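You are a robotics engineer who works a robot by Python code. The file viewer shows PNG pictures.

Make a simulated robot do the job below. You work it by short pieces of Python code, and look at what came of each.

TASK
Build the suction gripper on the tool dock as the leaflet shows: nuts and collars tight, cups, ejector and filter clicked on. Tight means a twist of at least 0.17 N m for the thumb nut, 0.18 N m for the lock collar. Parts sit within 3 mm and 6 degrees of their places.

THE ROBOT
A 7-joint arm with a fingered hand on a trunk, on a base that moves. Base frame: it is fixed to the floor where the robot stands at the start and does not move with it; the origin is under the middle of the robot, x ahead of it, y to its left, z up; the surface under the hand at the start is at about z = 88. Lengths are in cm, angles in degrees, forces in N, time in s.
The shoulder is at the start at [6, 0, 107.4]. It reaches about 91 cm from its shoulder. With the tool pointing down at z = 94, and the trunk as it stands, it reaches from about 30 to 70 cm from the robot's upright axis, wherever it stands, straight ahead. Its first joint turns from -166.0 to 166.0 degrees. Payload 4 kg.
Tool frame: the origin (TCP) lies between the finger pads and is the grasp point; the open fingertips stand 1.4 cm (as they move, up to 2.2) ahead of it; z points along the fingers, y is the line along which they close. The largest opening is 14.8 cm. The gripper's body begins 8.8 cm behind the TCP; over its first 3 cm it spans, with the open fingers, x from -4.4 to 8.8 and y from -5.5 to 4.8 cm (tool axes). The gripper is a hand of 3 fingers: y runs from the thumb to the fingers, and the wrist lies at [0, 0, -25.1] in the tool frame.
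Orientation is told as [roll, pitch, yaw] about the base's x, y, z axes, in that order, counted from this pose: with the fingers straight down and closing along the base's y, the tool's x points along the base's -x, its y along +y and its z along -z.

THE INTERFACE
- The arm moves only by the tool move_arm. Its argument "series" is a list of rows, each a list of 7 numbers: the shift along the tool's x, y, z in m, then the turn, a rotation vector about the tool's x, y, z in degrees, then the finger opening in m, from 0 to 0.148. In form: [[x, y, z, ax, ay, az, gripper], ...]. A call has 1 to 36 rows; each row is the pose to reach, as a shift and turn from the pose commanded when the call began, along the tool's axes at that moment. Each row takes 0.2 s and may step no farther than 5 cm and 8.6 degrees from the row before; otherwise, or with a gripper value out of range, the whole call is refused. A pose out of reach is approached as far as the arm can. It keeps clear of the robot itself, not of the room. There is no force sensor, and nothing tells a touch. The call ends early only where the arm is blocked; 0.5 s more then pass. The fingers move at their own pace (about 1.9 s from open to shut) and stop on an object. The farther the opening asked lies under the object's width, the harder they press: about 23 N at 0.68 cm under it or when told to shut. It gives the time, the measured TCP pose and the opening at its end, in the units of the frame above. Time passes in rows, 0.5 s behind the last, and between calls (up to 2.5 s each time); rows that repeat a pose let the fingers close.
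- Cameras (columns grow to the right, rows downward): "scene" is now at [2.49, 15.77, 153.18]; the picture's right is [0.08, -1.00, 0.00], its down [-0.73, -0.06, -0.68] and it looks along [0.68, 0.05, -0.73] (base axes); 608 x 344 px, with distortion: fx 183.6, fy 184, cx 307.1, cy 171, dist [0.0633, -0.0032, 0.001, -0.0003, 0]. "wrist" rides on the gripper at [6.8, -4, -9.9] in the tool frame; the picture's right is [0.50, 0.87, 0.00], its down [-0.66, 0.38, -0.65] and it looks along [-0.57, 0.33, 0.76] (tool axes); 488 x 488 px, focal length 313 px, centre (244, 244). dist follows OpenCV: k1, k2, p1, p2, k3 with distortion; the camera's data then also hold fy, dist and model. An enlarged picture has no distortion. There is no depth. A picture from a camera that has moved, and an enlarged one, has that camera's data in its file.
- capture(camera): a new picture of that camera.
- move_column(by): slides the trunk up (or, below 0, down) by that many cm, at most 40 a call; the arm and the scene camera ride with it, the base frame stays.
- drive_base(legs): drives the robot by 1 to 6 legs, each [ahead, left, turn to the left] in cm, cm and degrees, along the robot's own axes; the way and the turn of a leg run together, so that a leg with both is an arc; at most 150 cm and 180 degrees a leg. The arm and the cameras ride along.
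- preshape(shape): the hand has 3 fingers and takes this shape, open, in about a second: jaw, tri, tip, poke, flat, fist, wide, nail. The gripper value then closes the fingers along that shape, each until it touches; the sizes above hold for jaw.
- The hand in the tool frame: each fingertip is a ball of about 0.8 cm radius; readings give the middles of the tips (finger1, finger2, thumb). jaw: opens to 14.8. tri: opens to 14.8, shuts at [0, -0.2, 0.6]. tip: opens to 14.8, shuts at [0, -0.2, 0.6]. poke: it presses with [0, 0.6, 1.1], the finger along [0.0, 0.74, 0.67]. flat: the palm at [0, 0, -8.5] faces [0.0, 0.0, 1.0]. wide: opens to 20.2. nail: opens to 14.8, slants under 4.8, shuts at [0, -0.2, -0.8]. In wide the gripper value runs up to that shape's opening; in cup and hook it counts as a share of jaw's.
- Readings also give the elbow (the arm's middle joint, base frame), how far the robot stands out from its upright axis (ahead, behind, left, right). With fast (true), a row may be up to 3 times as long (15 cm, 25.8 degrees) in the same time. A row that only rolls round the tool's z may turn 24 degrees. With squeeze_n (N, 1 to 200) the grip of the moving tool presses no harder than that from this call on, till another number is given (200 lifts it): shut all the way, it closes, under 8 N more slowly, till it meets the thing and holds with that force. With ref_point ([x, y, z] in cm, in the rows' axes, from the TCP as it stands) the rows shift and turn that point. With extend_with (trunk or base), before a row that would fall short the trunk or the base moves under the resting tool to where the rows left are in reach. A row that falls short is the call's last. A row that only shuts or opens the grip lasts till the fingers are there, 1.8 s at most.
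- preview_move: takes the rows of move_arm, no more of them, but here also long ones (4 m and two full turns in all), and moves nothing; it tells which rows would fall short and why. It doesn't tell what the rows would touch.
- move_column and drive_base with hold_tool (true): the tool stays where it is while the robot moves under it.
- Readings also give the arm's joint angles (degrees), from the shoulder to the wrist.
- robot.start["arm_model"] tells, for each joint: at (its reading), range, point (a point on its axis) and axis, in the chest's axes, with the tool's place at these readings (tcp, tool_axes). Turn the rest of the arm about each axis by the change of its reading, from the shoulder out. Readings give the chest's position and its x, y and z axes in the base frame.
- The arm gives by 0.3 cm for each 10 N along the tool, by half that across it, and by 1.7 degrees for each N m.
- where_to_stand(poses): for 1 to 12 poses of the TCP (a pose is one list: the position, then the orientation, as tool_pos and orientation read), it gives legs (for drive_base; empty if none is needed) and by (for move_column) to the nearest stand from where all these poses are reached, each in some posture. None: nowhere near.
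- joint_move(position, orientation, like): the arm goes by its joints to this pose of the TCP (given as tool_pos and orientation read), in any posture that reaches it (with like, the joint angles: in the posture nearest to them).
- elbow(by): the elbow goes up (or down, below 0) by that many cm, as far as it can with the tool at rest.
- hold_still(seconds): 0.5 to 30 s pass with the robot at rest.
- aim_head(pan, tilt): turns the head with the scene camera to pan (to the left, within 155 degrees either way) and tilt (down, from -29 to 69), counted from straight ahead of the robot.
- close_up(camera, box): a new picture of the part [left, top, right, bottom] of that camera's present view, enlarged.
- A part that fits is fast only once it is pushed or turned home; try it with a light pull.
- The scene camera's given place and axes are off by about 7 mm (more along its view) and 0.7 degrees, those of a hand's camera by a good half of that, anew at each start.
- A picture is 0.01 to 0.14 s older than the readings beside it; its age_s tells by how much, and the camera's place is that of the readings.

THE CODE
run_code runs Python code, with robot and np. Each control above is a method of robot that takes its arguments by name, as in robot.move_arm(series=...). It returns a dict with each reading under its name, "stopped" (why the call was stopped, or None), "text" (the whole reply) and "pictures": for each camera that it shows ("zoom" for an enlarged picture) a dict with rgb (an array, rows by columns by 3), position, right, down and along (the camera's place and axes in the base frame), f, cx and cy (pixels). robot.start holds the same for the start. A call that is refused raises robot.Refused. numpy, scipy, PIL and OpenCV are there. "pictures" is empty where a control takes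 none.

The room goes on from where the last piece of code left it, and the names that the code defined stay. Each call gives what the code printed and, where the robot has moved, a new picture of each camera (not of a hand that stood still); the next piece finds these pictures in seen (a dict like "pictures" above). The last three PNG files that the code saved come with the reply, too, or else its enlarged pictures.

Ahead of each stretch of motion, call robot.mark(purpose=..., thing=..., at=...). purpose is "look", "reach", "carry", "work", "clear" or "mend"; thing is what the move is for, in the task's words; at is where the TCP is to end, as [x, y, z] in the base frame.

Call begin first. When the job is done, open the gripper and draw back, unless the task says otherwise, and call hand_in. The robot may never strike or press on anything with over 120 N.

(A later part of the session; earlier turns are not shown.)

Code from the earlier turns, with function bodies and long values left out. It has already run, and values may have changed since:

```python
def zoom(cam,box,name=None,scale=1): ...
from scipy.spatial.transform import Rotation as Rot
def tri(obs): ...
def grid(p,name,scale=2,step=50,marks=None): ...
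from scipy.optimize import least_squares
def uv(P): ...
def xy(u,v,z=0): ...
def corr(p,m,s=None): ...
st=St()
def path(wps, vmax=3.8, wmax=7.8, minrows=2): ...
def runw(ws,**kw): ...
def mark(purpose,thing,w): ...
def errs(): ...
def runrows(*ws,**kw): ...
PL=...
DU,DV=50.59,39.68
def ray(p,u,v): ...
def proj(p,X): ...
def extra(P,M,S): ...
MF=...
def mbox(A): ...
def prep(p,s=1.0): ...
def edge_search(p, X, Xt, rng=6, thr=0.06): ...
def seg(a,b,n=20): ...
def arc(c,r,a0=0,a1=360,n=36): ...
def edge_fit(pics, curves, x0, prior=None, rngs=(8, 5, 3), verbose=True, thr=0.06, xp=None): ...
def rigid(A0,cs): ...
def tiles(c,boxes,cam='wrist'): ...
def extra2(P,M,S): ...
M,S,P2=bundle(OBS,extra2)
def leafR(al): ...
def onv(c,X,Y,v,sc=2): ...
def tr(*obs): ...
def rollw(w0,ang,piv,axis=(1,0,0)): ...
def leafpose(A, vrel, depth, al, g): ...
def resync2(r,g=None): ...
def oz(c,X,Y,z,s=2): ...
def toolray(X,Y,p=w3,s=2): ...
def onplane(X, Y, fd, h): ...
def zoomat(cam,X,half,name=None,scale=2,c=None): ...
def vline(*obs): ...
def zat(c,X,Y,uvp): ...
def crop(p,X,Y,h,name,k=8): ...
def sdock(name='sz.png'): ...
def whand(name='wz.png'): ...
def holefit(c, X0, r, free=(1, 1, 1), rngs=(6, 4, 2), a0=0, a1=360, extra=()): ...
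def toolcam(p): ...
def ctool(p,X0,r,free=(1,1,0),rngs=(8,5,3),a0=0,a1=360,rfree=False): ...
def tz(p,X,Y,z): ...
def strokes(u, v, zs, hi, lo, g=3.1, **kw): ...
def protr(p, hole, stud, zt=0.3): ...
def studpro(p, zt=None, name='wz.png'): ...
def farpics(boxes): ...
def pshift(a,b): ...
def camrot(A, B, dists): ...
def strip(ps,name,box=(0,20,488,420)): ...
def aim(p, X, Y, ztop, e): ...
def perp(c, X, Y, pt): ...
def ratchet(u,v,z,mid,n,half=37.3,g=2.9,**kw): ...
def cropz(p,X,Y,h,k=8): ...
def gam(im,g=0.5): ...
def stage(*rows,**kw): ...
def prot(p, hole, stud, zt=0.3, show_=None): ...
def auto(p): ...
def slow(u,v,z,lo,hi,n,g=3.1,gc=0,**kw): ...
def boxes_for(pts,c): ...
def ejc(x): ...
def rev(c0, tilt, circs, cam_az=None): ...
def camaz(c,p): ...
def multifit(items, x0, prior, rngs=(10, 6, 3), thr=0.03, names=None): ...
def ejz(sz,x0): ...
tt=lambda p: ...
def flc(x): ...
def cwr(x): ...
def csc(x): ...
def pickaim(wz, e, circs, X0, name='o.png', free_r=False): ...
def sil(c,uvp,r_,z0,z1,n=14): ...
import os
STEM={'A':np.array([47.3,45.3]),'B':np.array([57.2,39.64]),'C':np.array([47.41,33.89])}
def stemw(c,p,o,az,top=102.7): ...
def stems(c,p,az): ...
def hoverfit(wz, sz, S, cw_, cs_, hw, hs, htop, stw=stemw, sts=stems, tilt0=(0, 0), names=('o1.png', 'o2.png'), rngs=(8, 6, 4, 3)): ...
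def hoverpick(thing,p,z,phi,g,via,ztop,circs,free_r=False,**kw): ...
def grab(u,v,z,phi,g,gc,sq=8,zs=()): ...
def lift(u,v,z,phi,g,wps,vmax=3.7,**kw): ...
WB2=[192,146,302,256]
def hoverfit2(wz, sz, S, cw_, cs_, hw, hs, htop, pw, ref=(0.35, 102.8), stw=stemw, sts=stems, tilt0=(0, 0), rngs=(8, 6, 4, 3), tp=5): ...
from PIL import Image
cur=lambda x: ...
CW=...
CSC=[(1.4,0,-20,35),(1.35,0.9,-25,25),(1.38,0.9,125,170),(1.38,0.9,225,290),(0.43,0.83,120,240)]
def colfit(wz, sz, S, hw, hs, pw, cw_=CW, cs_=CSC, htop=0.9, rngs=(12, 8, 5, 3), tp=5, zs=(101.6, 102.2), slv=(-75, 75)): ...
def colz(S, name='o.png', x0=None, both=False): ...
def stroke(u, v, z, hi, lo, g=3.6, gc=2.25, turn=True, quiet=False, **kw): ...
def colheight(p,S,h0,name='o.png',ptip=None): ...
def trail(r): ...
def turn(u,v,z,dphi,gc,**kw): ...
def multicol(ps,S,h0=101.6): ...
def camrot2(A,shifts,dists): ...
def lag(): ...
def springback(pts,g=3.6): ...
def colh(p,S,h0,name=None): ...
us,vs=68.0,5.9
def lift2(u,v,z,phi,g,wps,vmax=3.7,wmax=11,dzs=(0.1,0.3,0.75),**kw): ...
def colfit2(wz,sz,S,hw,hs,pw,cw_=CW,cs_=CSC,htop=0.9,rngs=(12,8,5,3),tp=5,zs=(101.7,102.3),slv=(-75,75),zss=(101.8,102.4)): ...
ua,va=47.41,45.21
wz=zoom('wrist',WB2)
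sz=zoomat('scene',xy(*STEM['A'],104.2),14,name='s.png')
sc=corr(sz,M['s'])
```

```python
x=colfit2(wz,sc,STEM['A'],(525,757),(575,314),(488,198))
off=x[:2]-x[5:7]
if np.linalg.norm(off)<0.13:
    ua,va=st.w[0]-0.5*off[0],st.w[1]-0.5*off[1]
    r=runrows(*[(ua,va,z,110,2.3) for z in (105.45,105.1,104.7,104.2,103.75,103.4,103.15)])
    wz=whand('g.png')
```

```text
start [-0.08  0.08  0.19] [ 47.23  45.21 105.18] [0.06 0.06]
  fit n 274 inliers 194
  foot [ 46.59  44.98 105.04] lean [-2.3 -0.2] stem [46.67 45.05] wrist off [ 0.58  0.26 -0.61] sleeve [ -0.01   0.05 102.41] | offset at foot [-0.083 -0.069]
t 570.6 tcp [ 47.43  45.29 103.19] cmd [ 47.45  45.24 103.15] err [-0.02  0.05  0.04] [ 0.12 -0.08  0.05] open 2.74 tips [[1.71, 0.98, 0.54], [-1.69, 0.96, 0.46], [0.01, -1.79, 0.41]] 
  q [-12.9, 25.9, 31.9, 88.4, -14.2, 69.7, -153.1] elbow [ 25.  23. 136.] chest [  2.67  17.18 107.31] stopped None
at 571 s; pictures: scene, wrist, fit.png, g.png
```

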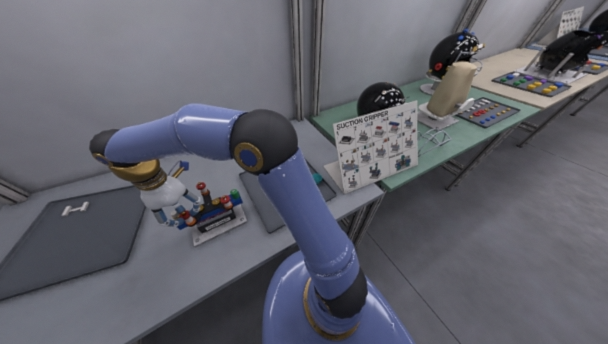

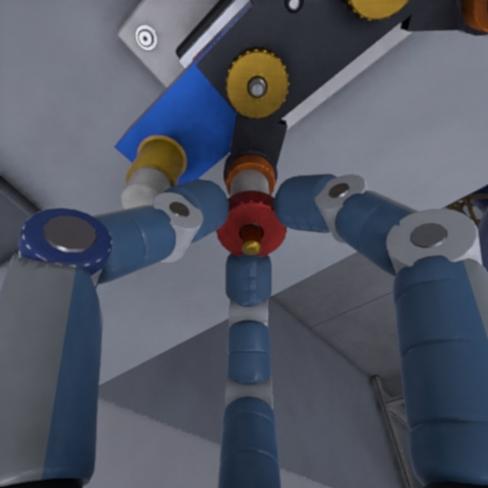

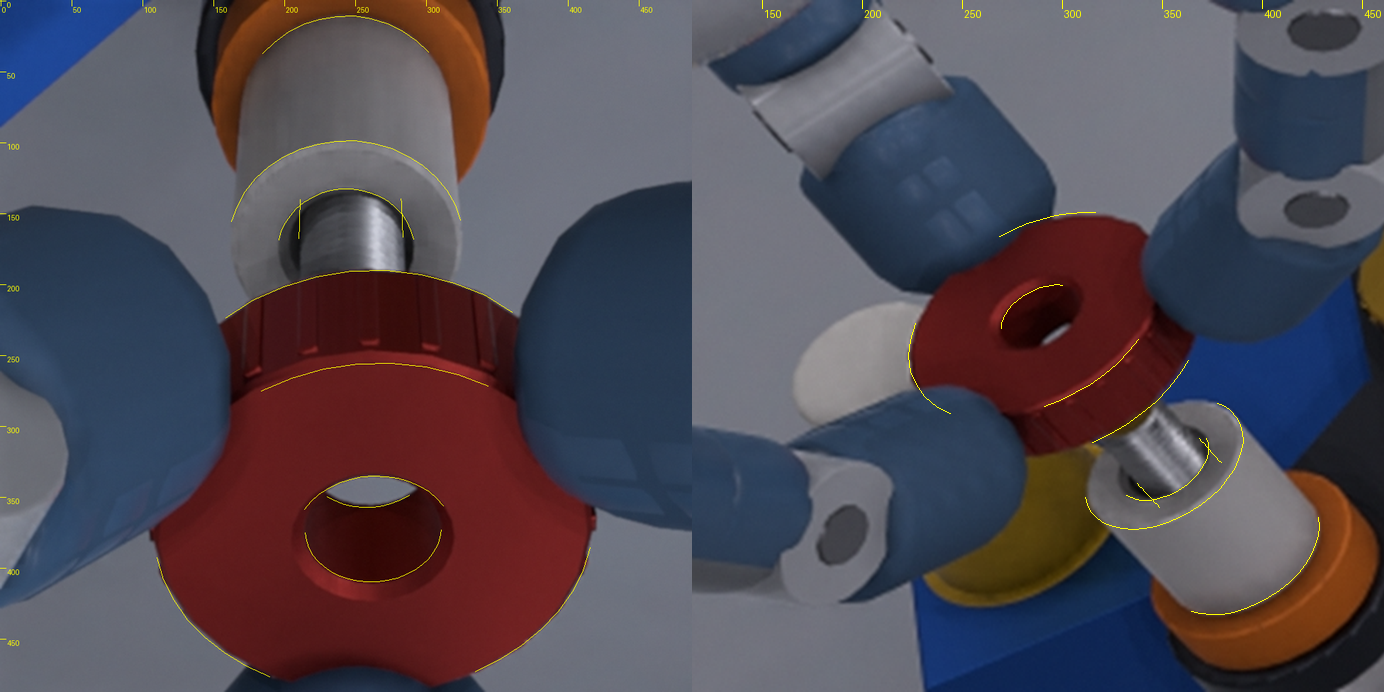

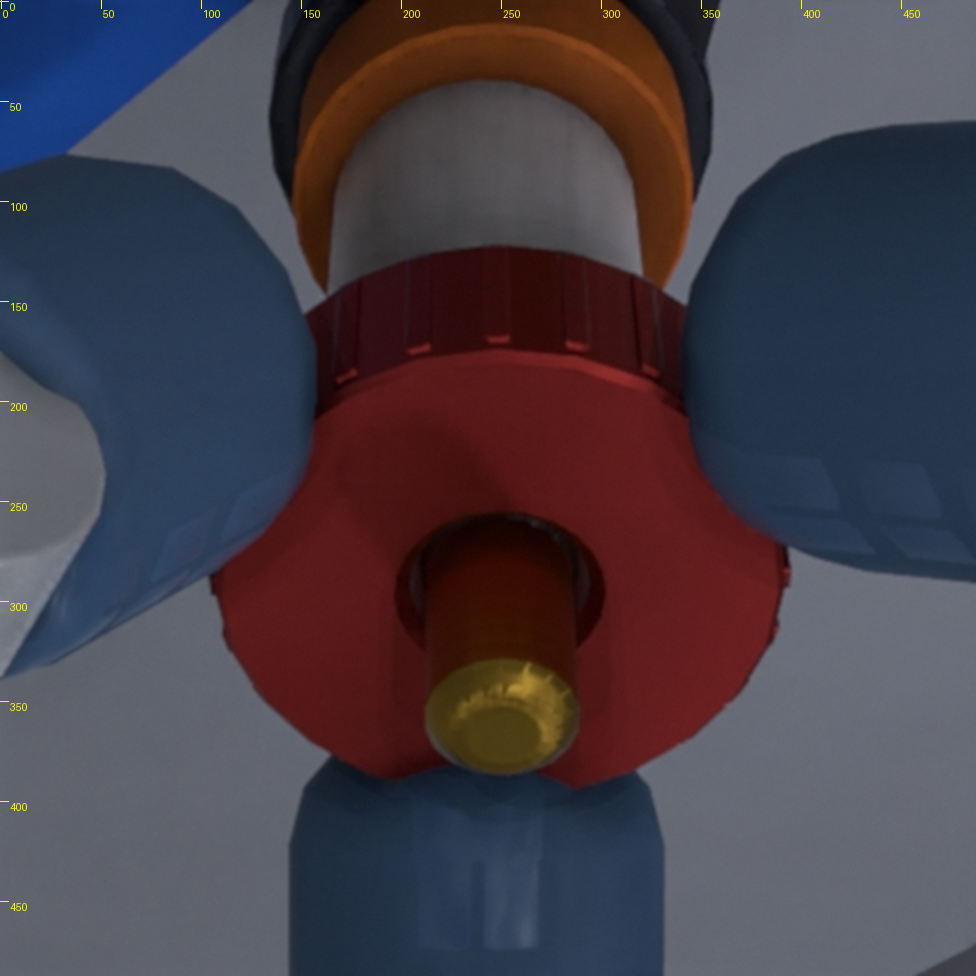

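```python
def strokeA(u,v,z,hi,lo,g=3.6,gc=2.25,up=0.6,turn=True,**kw):
    u0,v0,z0,p0=st.w[:4]; rows=[(u0,v0,z0,p0,g)]
    k=int(np.ceil((hi-p0)/23.85)); ph=np.linspace(p0,hi,k+1)[1:]
    if k<6: k=6; ph=np.linspace(p0,hi,k+1)[1:]
    rows+=[(u,v,z0+up*.75,p0+3,g)]+[(u,v,z+up,p,g) for p in ph[:-1]]+[(u,v,z+up*.6,hi-2,g),(u,v,z,hi,g),(u,v,z,hi,gc)]
    if turn:
        k=int(np.ceil((hi-lo)/23.85)); rows+=[(u,v,z,p,gc) for p in np.linspace(hi,lo,k+1)[1:]]
    return runrows(*rows,quiet=True,fast=True,**kw)
ua,va=47.38,45.18
mark('work','lock collar',(ua,va,103.0))
seq=[]
ph=np.linspace(110,-215,15)[1:]
stage(*[(ua,va,103.1,p,2.3) for p in ph],fast=True); print(trail(st.r).round(1)); colh(seq[-1][0],STEM['A'],101.89)
r=strokeA(ua,va,103.0,112,-215); seq.append((whand(None),r,st.w.copy())); print(trail(r).round(1),r['joint angles'],r['stopped']); lag(); colh(seq[-1][0],STEM['A'],101.78)
strip([s[0] for s in seq],'seq.png')
```

```text
phi -215.0 err [-0.11  0.29  0.  ] yaw 0.15 open 2.7 tips [[1.6, 1.01, 0.53], [-1.69, 0.96, 0.46], [0.04, -1.87, 0.51]] q [-56.2, 24.9, -27.3, 89.0, 12.1, 68.9, 151.6]
[-2.3 -0.4 -1.2]
  fit n 95 inliers 68
   foot 101.878 [-0.19 -0.04  0.2 ]
[-2.3 -0.4  2.2] [-56.3, 25.0, -27.5, 89.3, 12.4, 68.6, 151.6] None
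    lag [-0.25 -0.28 -0.19] mean -0.24
  fit n 94 inliers 53
   foot 101.983 [-0.01 -0.02  0.12]
at 582 s; pictures: scene, wrist, seq.png
```

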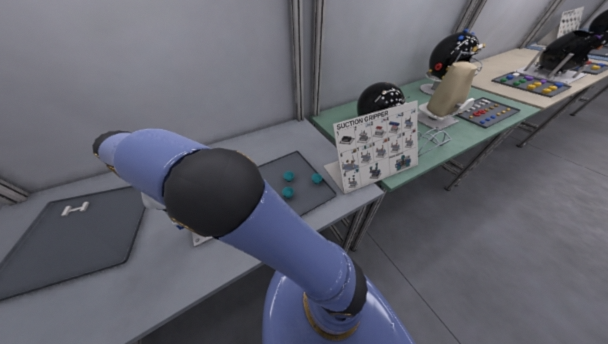

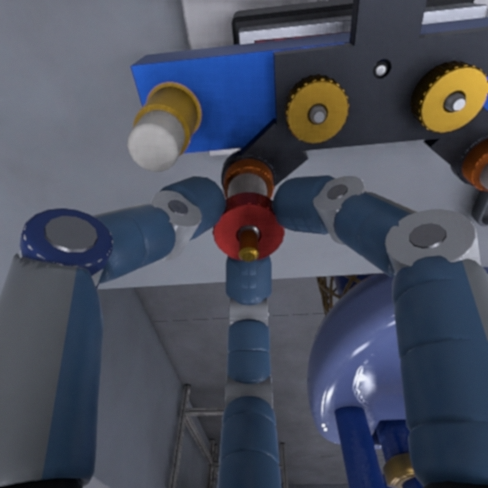

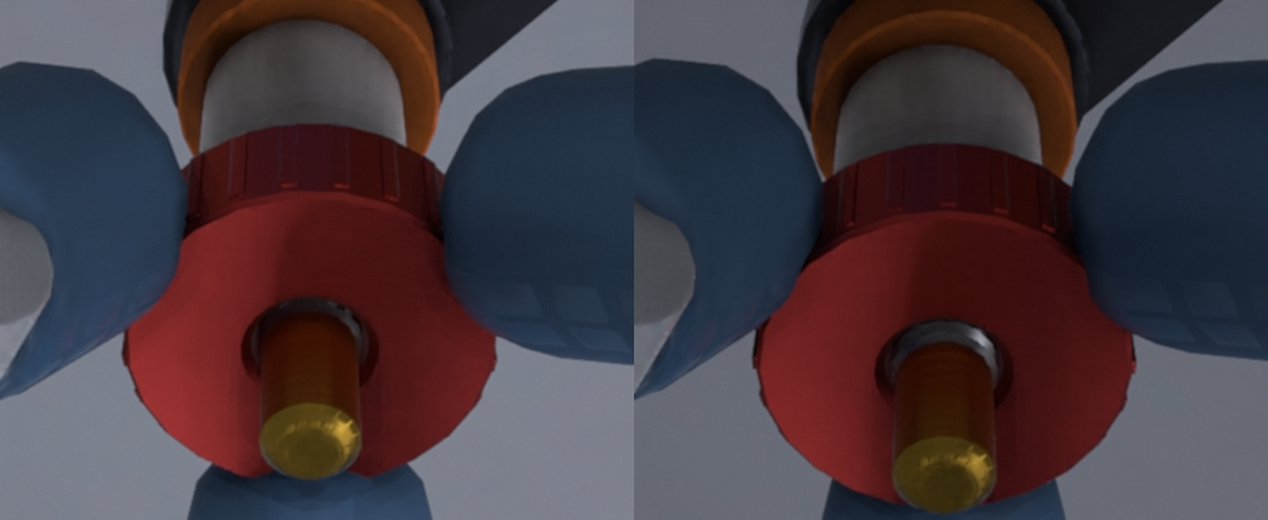

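```python
r=strokeA(ua,va,102.92,112,-215); p=whand('g.png'); print(trail(r).round(1),r['joint angles'],r['stopped']); lag(); colh(p,STEM['A'],101.66,'o.png')
```

```text
[-0.5 -2.  -1.2] [-58.1, 25.6, -30.0, 89.4, 13.4, 68.5, 150.7] None
    lag [-0.05 -0.06 -0.13] mean -0.08
  fit n 95 inliers 73
   foot 101.672 [0.04 0.03 0.15]
at 590 s; pictures: scene, wrist, g.png, o.png
```

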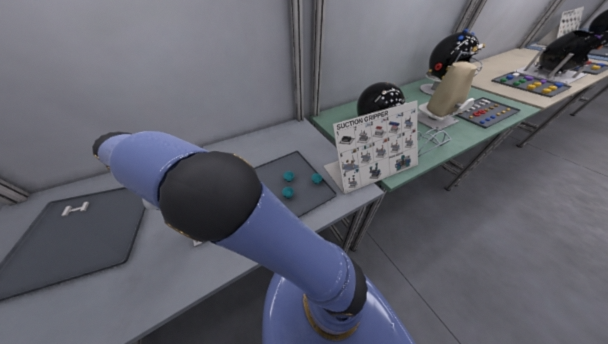

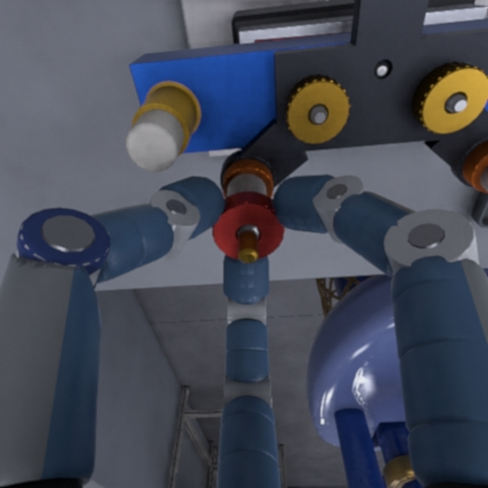

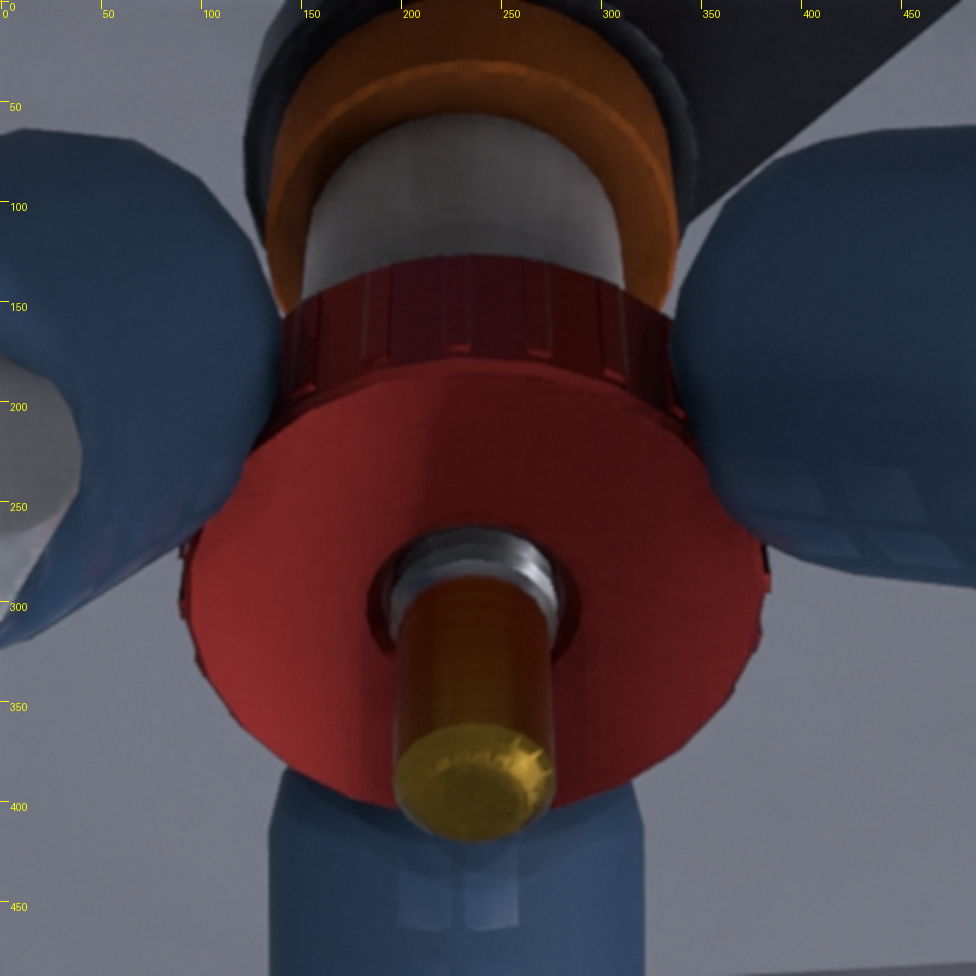

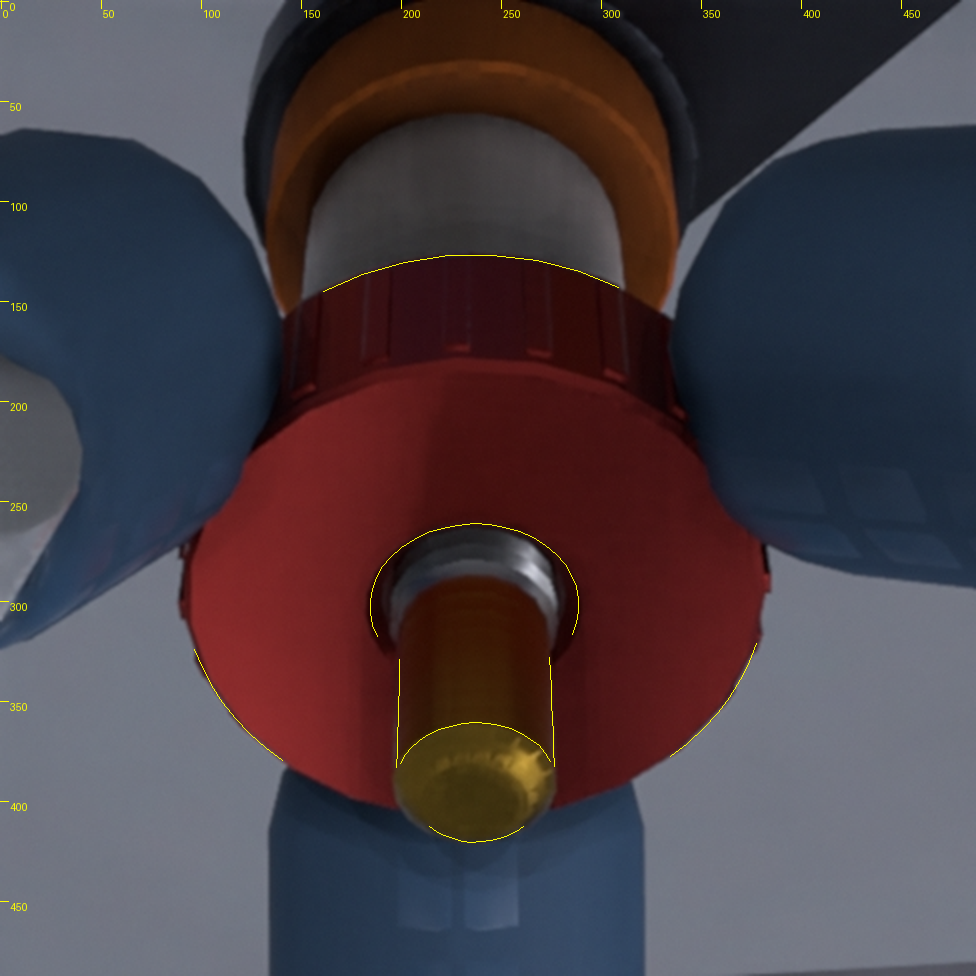

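```python
seq=[]
r=strokeA(ua,va,102.9,50,-95,gc=0,squeeze_n=34); seq.append((whand(None),r,st.w.copy())); print(trail(r).round(1),r['opening'],r['stopped']); lag(); colh(seq[-1][0],STEM['A'],101.62)
for i in range(5):
    t=turn(ua,va,102.9,16,0); l=lag()
    if l>0.4 or t>6: break
strip([s[0] for s in seq],'seq.png')
```

```text
[ 6.6  2.8 -0.3] 2.22 None
    lag [ 0.05 -0.07 -0.04] mean -0.02
  fit n 94 inliers 69
   foot 101.610 [0.2  0.06 0.4 ]
phi -111.0 err [-0.04  0.17 -0.2 ] yaw 0.05 open 2.22 tips [[1.8, 0.78, 0.51], [-1.48, 0.97, 0.5], [0.01, -1.72, 0.49]] q [-42.7, 23.4, -8.9, 89.0, 4.2, 68.1, 53.7]
    trail [ 6.6  3.2 -0.3] mean 3.2
    lag [0.05 0.06 0.18] mean 0.10
phi -127.0 err [-0.03  0.21 -0.2 ] yaw 0.25 open 2.22 tips [[1.77, 0.73, 0.62], [-1.37, 1.09, 0.46], [0.01, -1.72, 0.49]] q [-44.8, 23.5, -11.7, 89.1, 5.0, 67.9, 68.9]
    trail [ 7.6  8.5 -0.3] mean 5.3
    lag [0.25 0.35 0.21] mean 0.27
phi -143.0 err [-0.02  0.23 -0.07] yaw 0.45 open 2.28 tips [[1.77, 0.73, 0.62], [-1.37, 1.09, 0.46], [0.01, -1.72, 0.49]] q [-46.8, 23.7, -14.3, 89.1, 6.4, 68.0, 83.7]
    trail [ 7.6  8.5 -0.3] mean 5.3
    lag [0.45 0.36 0.49] mean 0.43
at 599 s; pictures: scene, wrist, seq.png
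```

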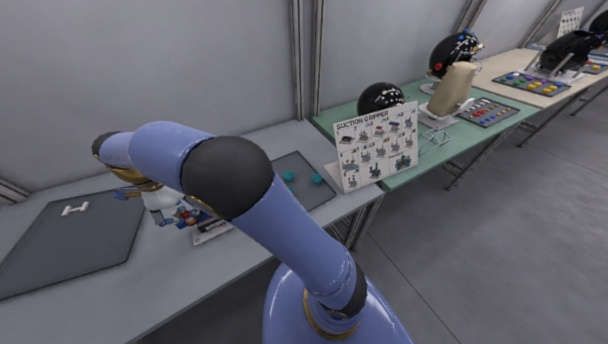

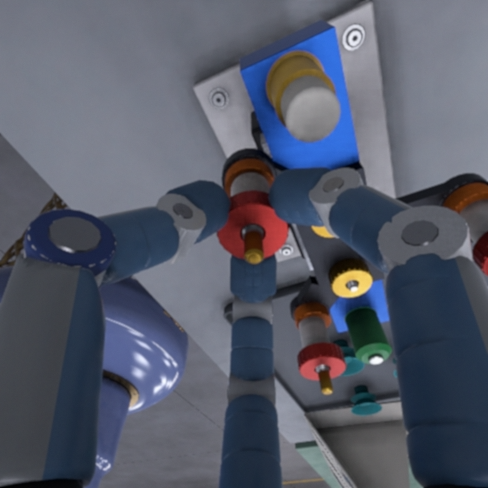

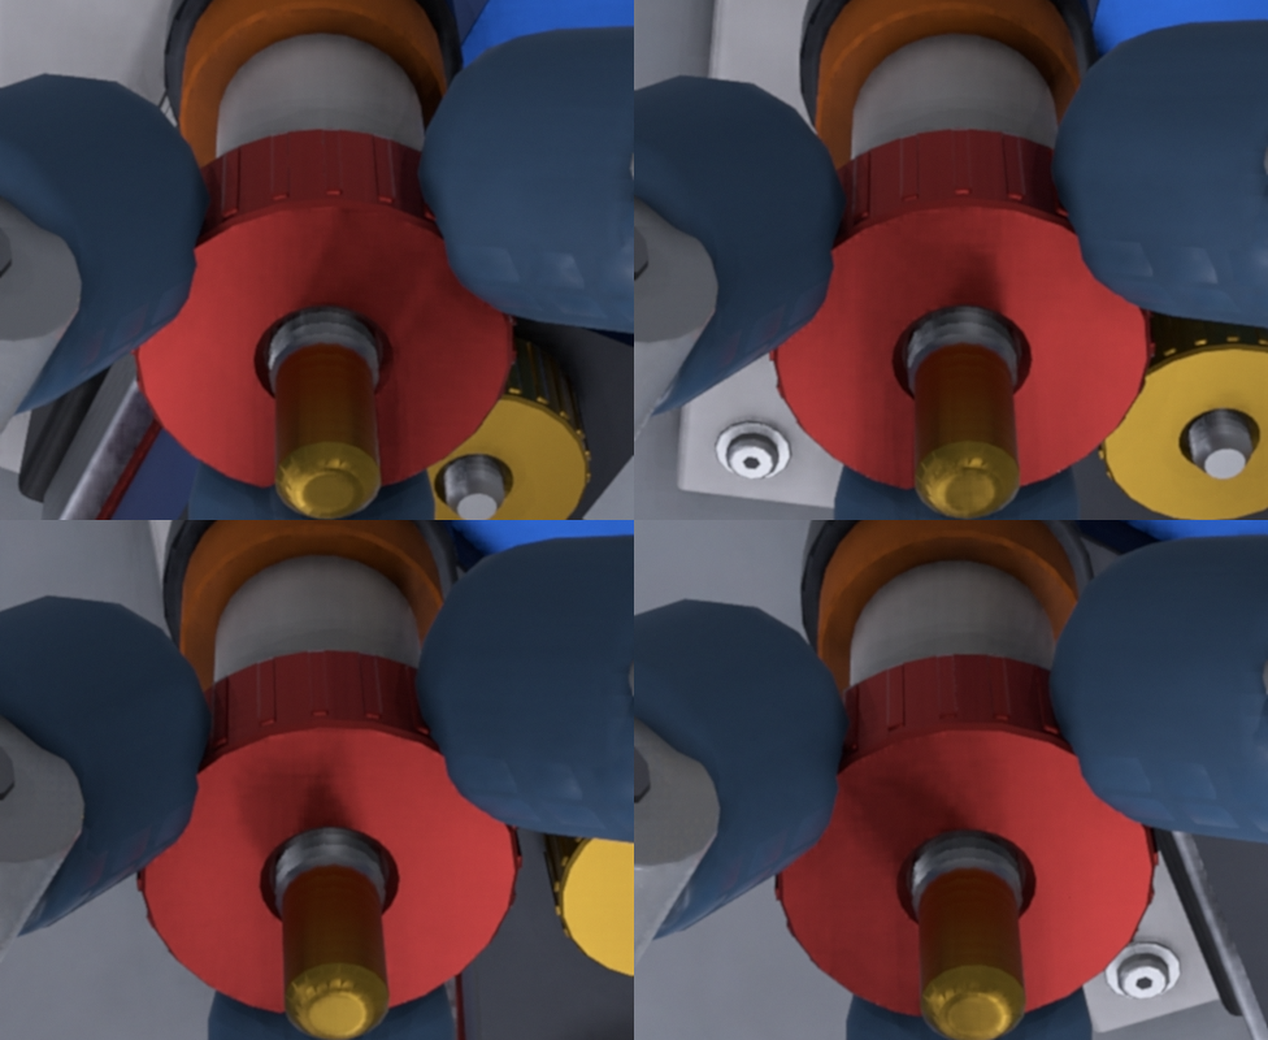

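```python
seq=seq[-1:]
for i in range(3):
    t=turn(ua,va,102.9,11,0); l=lag()
    if l>0.68: break
strip([s[0] for s in seq],'seq.png')
```

```text
phi -154.0 err [-0.11  0.09 -0.22] yaw 0.45 open 2.28 tips [[1.34, 1.54, 0.63], [-1.33, 1.09, 0.49], [-0.02, -1.75, 0.49]] q [-48.1, 23.8, -16.2, 89.2, 7.2, 68.0, 93.9]
    trail [-19.    9.3   0.7] mean -3.0
    lag [0.45 0.54 0.53] mean 0.51
phi -165.0 err [-0.19 -0.13  0.29] yaw -0.15 open 1.16 tips [[-0.56, 1.14, -0.07], [-1.01, 0.15, 0.38], [-0.02, -1.75, 0.49]] q [-52.1, 23.7, -21.5, 89.7, 9.1, 68.1, 104.0]
    trail [-86.2 -21.6   0.7] mean -35.7
    lag [-0.15 -0.33 -0.19] mean -0.22
phi -176.0 err [-0.28 -0.04  0.18] yaw -0.05 open 0.7 tips [[-0.9, 0.83, -0.02], [-0.23, -0.69, 0.16], [0.0, -1.31, 0.46]] q [-53.4, 24.2, -23.4, 89.4, 10.2, 68.5, 114.1]
    trail [-107.3 -101.6    0. ] mean -69.6
    lag [-0.05 -0.08 -0.05] mean -0.06
at 601 s; pictures: scene, wrist, seq.png
```

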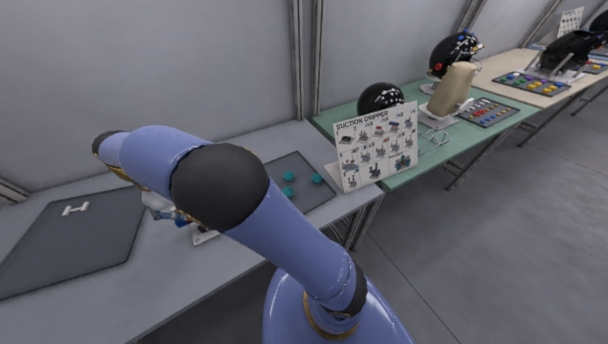

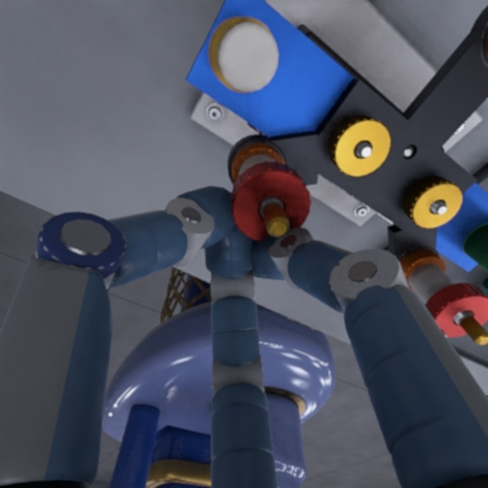

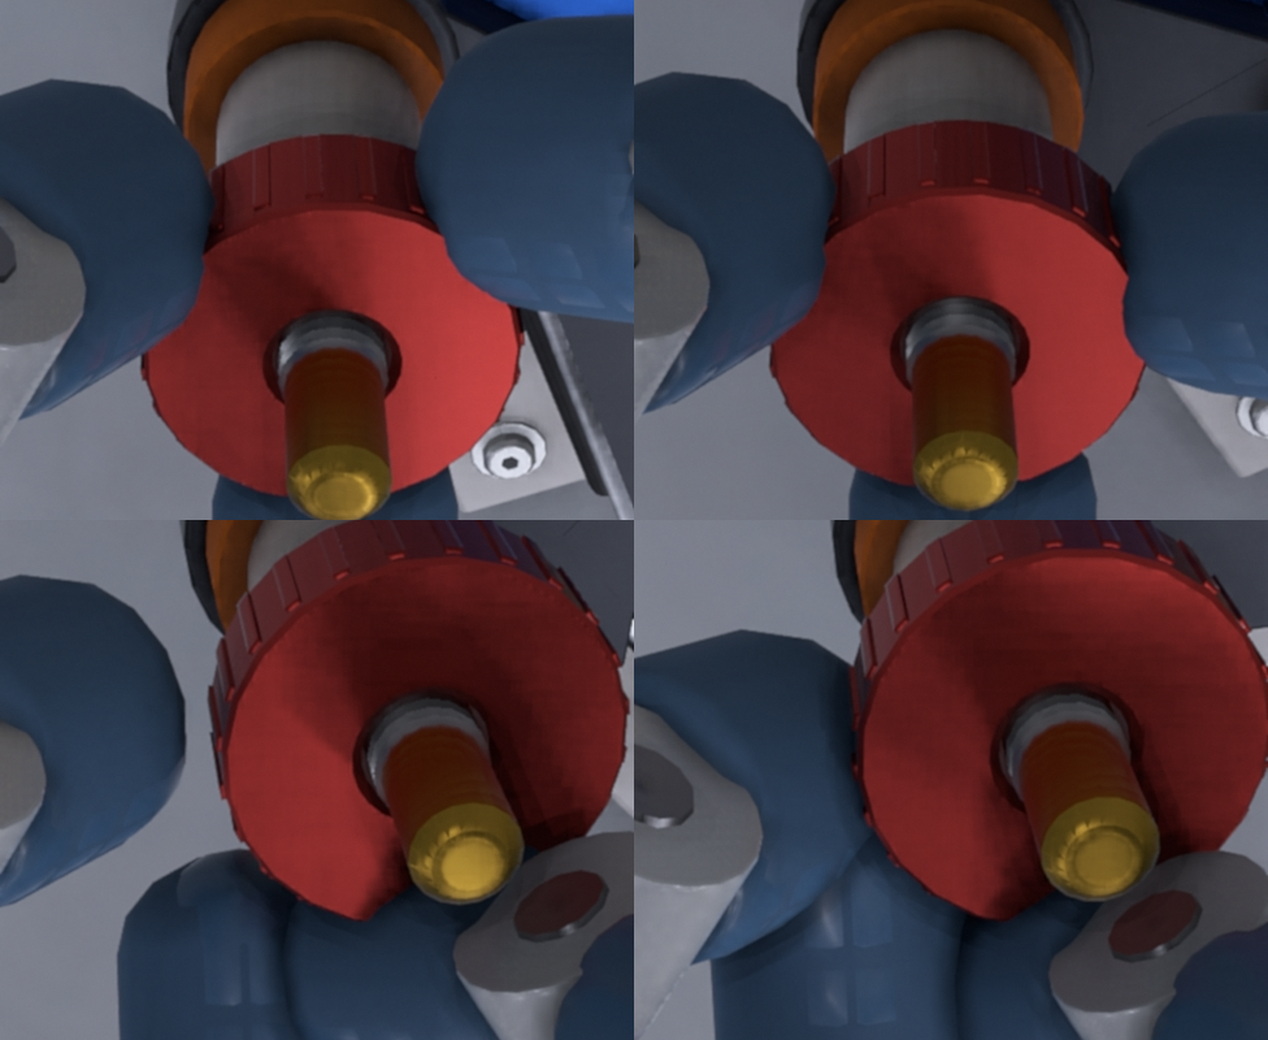

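```python
wf=zoom('wrist',[0,0,488,488]); grid(wf,'wf.png',2); cwf=corr(wf,M['w'])
w2=zoom('wrist',[160,0,488,328]); grid(w2,'w2.png',2)
sdock('s.png'); errs()
```

```text
tool [-0.28 -0.04  0.18  0.21 -0.09 -0.05]
   cam [-0.21 -0.    0.13  0.15 -0.08 -0.08]
   fk [-0.24 -0.11  0.1   0.11 -0.   -0.05]
at 601 s; pictures: wf.png, w2.png, s.png
```

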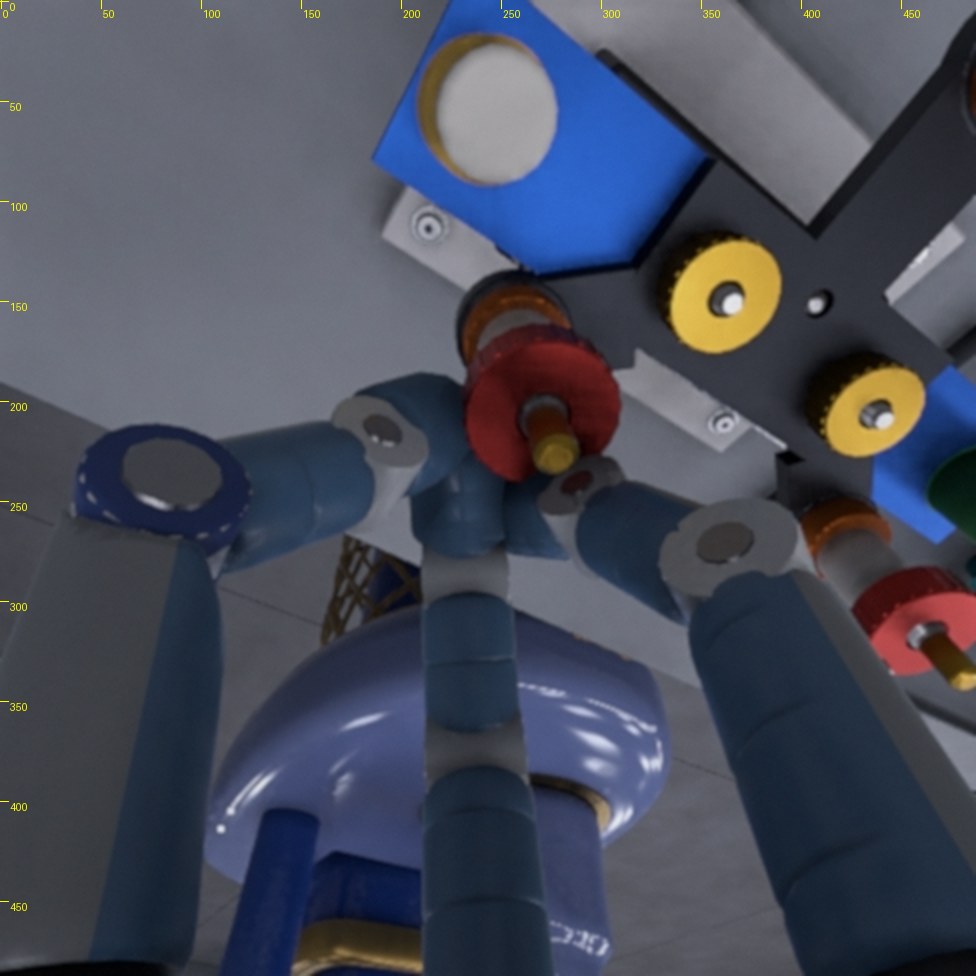

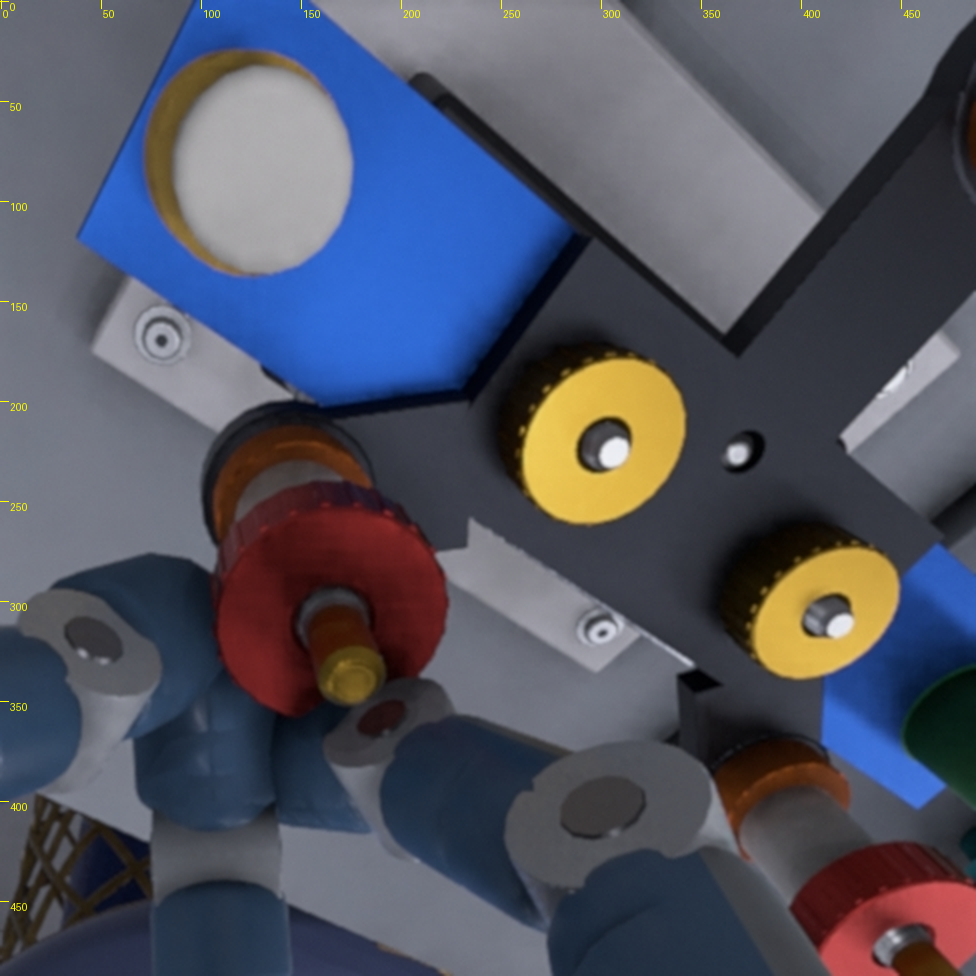

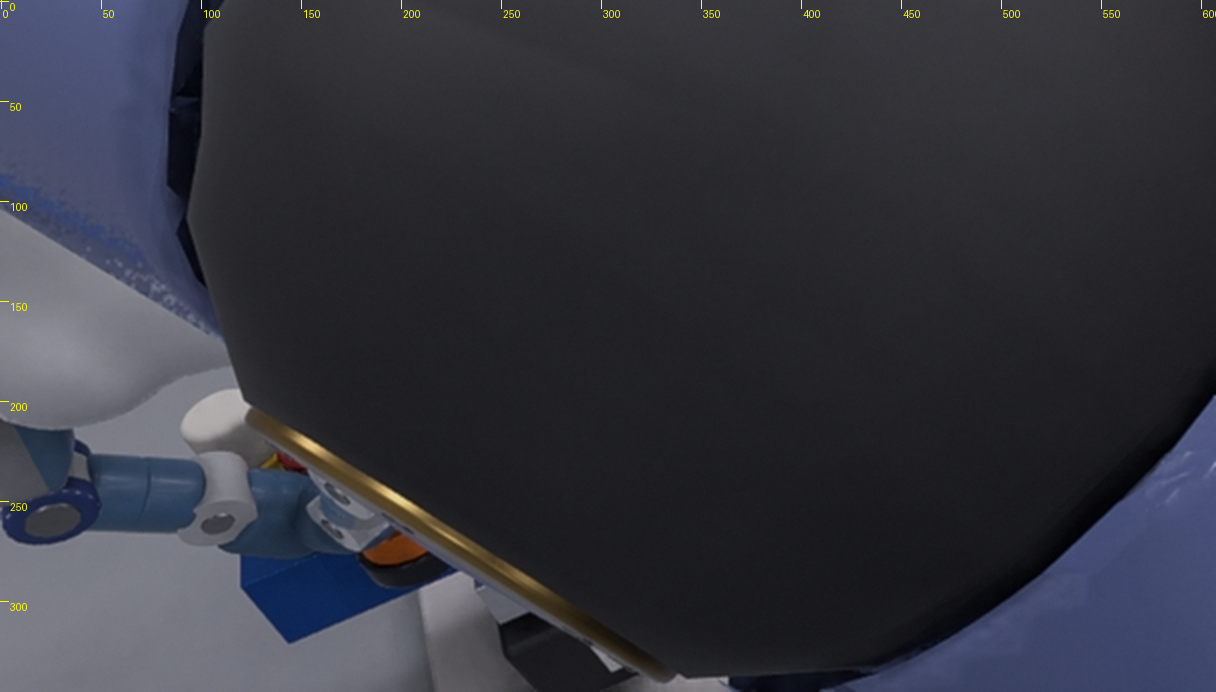

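```python
PTS=np.array([(50.57,48.33,101.8),(50.5,42.25,99.5),(50.5,37.0,99.5),(50.5,39.63,98.4),(47.35,45.3,103.93),(47.35,45.3,102.5),(47.41,33.89,103.93),(47.41,33.89,102.5)])
def stackpose(c,px,pts=PTS,s=2):
    C0=np.array([50.5,39.63,94.0])
    def X(x,P): return (P-C0)@Rot.from_rotvec(x[3:],degrees=True).as_matrix().T+C0+x[:3]
    f=lambda x:(np.array([np.ravel(proj(c,xy(*p))) for p in X(x,pts)])-(np.array(px)/s-.5)).ravel()
    s_=least_squares(f,np.zeros(6),loss='soft_l1'); print('shift at plate',s_.x[:3].round(2),'rotvec (u,v,z)',s_.x[3:].round(1),'res',np.abs(s_.fun).max().round(1)); return s_.x,X
x,XF=stackpose(cwf,[(498,114),(726,297),(875,411),(820,302),(556,453),(545,414),(963,678),(928,636)])
print(XF(x,PTS).round(2))
# the same for the last level picture, as a check
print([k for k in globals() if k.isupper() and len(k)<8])
```

```text
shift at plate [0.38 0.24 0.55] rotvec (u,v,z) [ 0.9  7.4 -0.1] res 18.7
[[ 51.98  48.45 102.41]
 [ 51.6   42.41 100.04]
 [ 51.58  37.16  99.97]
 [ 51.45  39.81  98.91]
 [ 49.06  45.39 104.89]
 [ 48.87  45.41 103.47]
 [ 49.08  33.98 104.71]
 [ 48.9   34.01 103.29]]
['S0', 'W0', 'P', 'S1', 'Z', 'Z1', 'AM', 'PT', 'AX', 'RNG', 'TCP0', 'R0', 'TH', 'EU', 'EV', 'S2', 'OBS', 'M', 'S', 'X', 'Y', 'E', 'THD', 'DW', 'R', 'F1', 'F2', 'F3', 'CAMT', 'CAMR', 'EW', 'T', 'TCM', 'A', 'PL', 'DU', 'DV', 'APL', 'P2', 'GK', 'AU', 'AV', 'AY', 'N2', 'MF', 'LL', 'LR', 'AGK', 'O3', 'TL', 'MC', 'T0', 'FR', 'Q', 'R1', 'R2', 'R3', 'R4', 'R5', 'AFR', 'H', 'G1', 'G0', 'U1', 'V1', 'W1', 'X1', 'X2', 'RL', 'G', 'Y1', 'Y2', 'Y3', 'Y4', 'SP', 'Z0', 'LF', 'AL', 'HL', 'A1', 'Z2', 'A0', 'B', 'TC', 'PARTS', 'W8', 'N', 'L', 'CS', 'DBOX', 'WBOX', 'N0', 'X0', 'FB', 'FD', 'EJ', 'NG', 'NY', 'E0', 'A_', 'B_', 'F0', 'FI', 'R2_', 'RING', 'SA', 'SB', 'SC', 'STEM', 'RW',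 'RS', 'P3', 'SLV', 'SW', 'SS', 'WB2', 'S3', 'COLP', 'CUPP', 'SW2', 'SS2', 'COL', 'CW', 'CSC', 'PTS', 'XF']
at 601 s; pictures: none, as the robot has not moved
```

```python
px=[(498,114),(726,297),(875,411),(820,302),(556,453),(545,414),(963,678),(928,636)]
print((np.array([np.ravel(proj(cwf,xy(*p))) for p in XF(x,PTS)])-(np.array(px)/2-.5)).round(1))
for drop in range(8):
    k=[i for i in range(8) if i!=drop]; print(drop,end=' '); stackpose(cwf,[px[i] for i in k],PTS[k])
print(PL,MF,DU,DV)
```

```text
[[  0.2   0.2]
 [  0.8  -0.8]
 [  2.    0.6]
 [-17.3  18.7]
 [  0.1   0.7]
 [ -1.3  -1.6]
 [  1.4   0.1]
 [ -2.1  -3.3]]
0 shift at plate [0.43 0.11 0.48] rotvec (u,v,z) [0.4 6.9 0.1] res 18.9
1 shift at plate [0.81 0.18 0.62] rotvec (u,v,z) [0.6 4.8 0.1] res 16.3
2 shift at plate [0.67 0.18 0.6 ] rotvec (u,v,z) [0.5 5.7 0.2] res 17.1
3 shift at plate [0.25 0.25 0.54] rotvec (u,v,z) [ 0.9  8.2 -0.2] res 2.9
4 shift at plate [0.41 0.36 0.62] rotvec (u,v,z) [ 1.6  7.3 -0.2] res 18.4
5 shift at plate [0.39 0.22 0.54] rotvec (u,v,z) [ 0.7  7.3 -0.1] res 18.6
6 shift at plate [0.34 0.21 0.59] rotvec (u,v,z) [0.6 7.9 0.1] res 19.1
7 shift at plate [0.39 0.28 0.53] rotvec (u,v,z) [ 1.2  7.3 -0.2] res 18.3
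{'FL': (-2.46, 5.57, 0), 'FR': (-2.46, -5.57, 0), 'BL': (2.46, 5.57, 0), 'BR': (2.46, -5.57, 0), 'sh': (0, 4.29, 0), 'bh': (0, -4.29, 0), 'tL': (0, 2.6, 5.24), 'tR': (0, -2.6, 5.24), 'tP': (1.12, 0, 3.69)} {'hY': (0, 2.595, 0), 'hG': (0, -2.595, 0), 'hP': (1.11, 0, 0), 'cGL': (-1.98, -10.17, 0), 'cGR': (1.98, -10.17, 0), 'nG': (0, -8.8, 0.92), 'cYL': (-1.98, 10.17, 0), 'cYR': (1.98, 10.17, 0), 'nY': (0, 8.8, 0.92)} 50.59 39.68
at 601 s; pictures: none, as the robot has not moved
```

```python
w0=st.w.copy(); tgt=np.array([44.9,43.65,102.4])
mark('mend','suction gripper on the tool dock',tgt)
f=[0.06,0.14,0.23,0.32,0.41,0.5]
r=runrows(*[tuple(w0[:3]+(tgt-w0[:3])*np.array([k,k,min(1,1.7*k)]))+(w0[3],0) for k in f])
wf=zoom('wrist',[0,0,488,488]); grid(wf,'wf.png',2); cwf=corr(wf,M['w'])
```

```text
t 603.1 tcp [ 46.03  44.63 102.44] cmd [ 46.14  44.42 102.48] err [-0.11  0.21 -0.04] [-0.02 -0.2   0.25] open 0.0 tips [[0.04, 0.85, 0.58], [-0.14, -0.31, 0.43], [-0.05, -1.39, 0.63]] 
  q [-54.3, 22.1, -23.4, 93.6, 9.5, 66.1, 114.3] elbow [ 19.  29. 137.] chest [  2.59  17.08 107.16] stopped None
at 603 s; pictures: scene, wrist, wf.png
```

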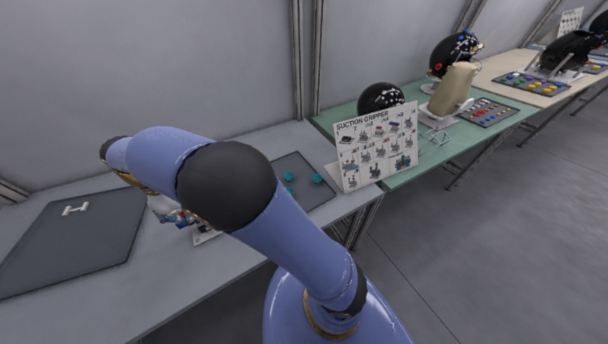

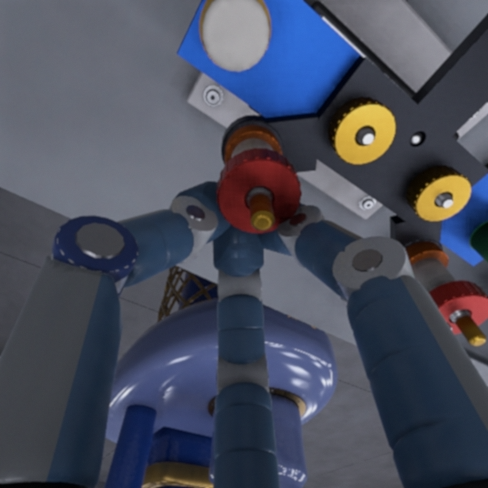

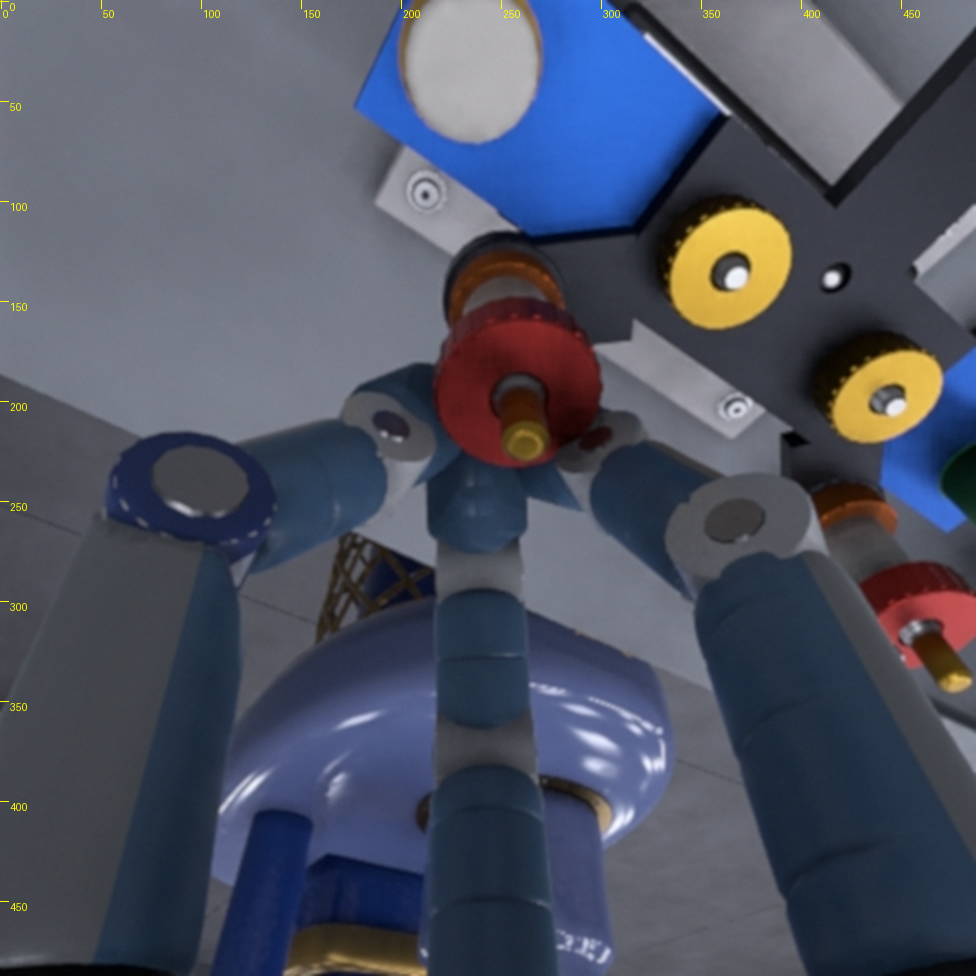

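```python
PTS=np.array([(50.57,48.33,101.8),(50.5,42.25,99.5),(50.5,37.0,99.5),(51.6,39.63,98.4),(47.35,45.3,103.93),(47.35,45.3,102.5),(47.41,33.89,103.93),(47.41,33.89,102.5)])
x,XF=stackpose(cwf,[(472,62),(733,268),(886,396),(836,277),(525,441),(520,396),(956,681),(921,636)])
print(XF(x,PTS).round(2))
x,XF=stackpose(cwf,[(733,268),(886,396),(836,277),(525,441),(520,396),(956,681),(921,636)],PTS[1:])
w2=zoom('wrist',[160,0,488,328]); grid(w2,'w2.png',2)
```

```text
shift at plate [0.34 0.3  0.62] rotvec (u,v,z) [ 1.1  1.9 -0.2] res 18.9
[[ 51.21  48.48 102.58]
 [ 51.04  42.45 100.17]
 [ 51.02  37.2  100.07]
 [ 52.09  39.84  98.98]
 [ 48.05  45.42 104.76]
 [ 48.    45.45 103.33]
 [ 48.06  34.01 104.54]
 [ 48.02  34.04 103.11]]
shift at plate [0.17 0.31 0.6 ] rotvec (u,v,z) [ 1.2  3.  -0.4] res 4.0
at 603 s; pictures: w2.png
```

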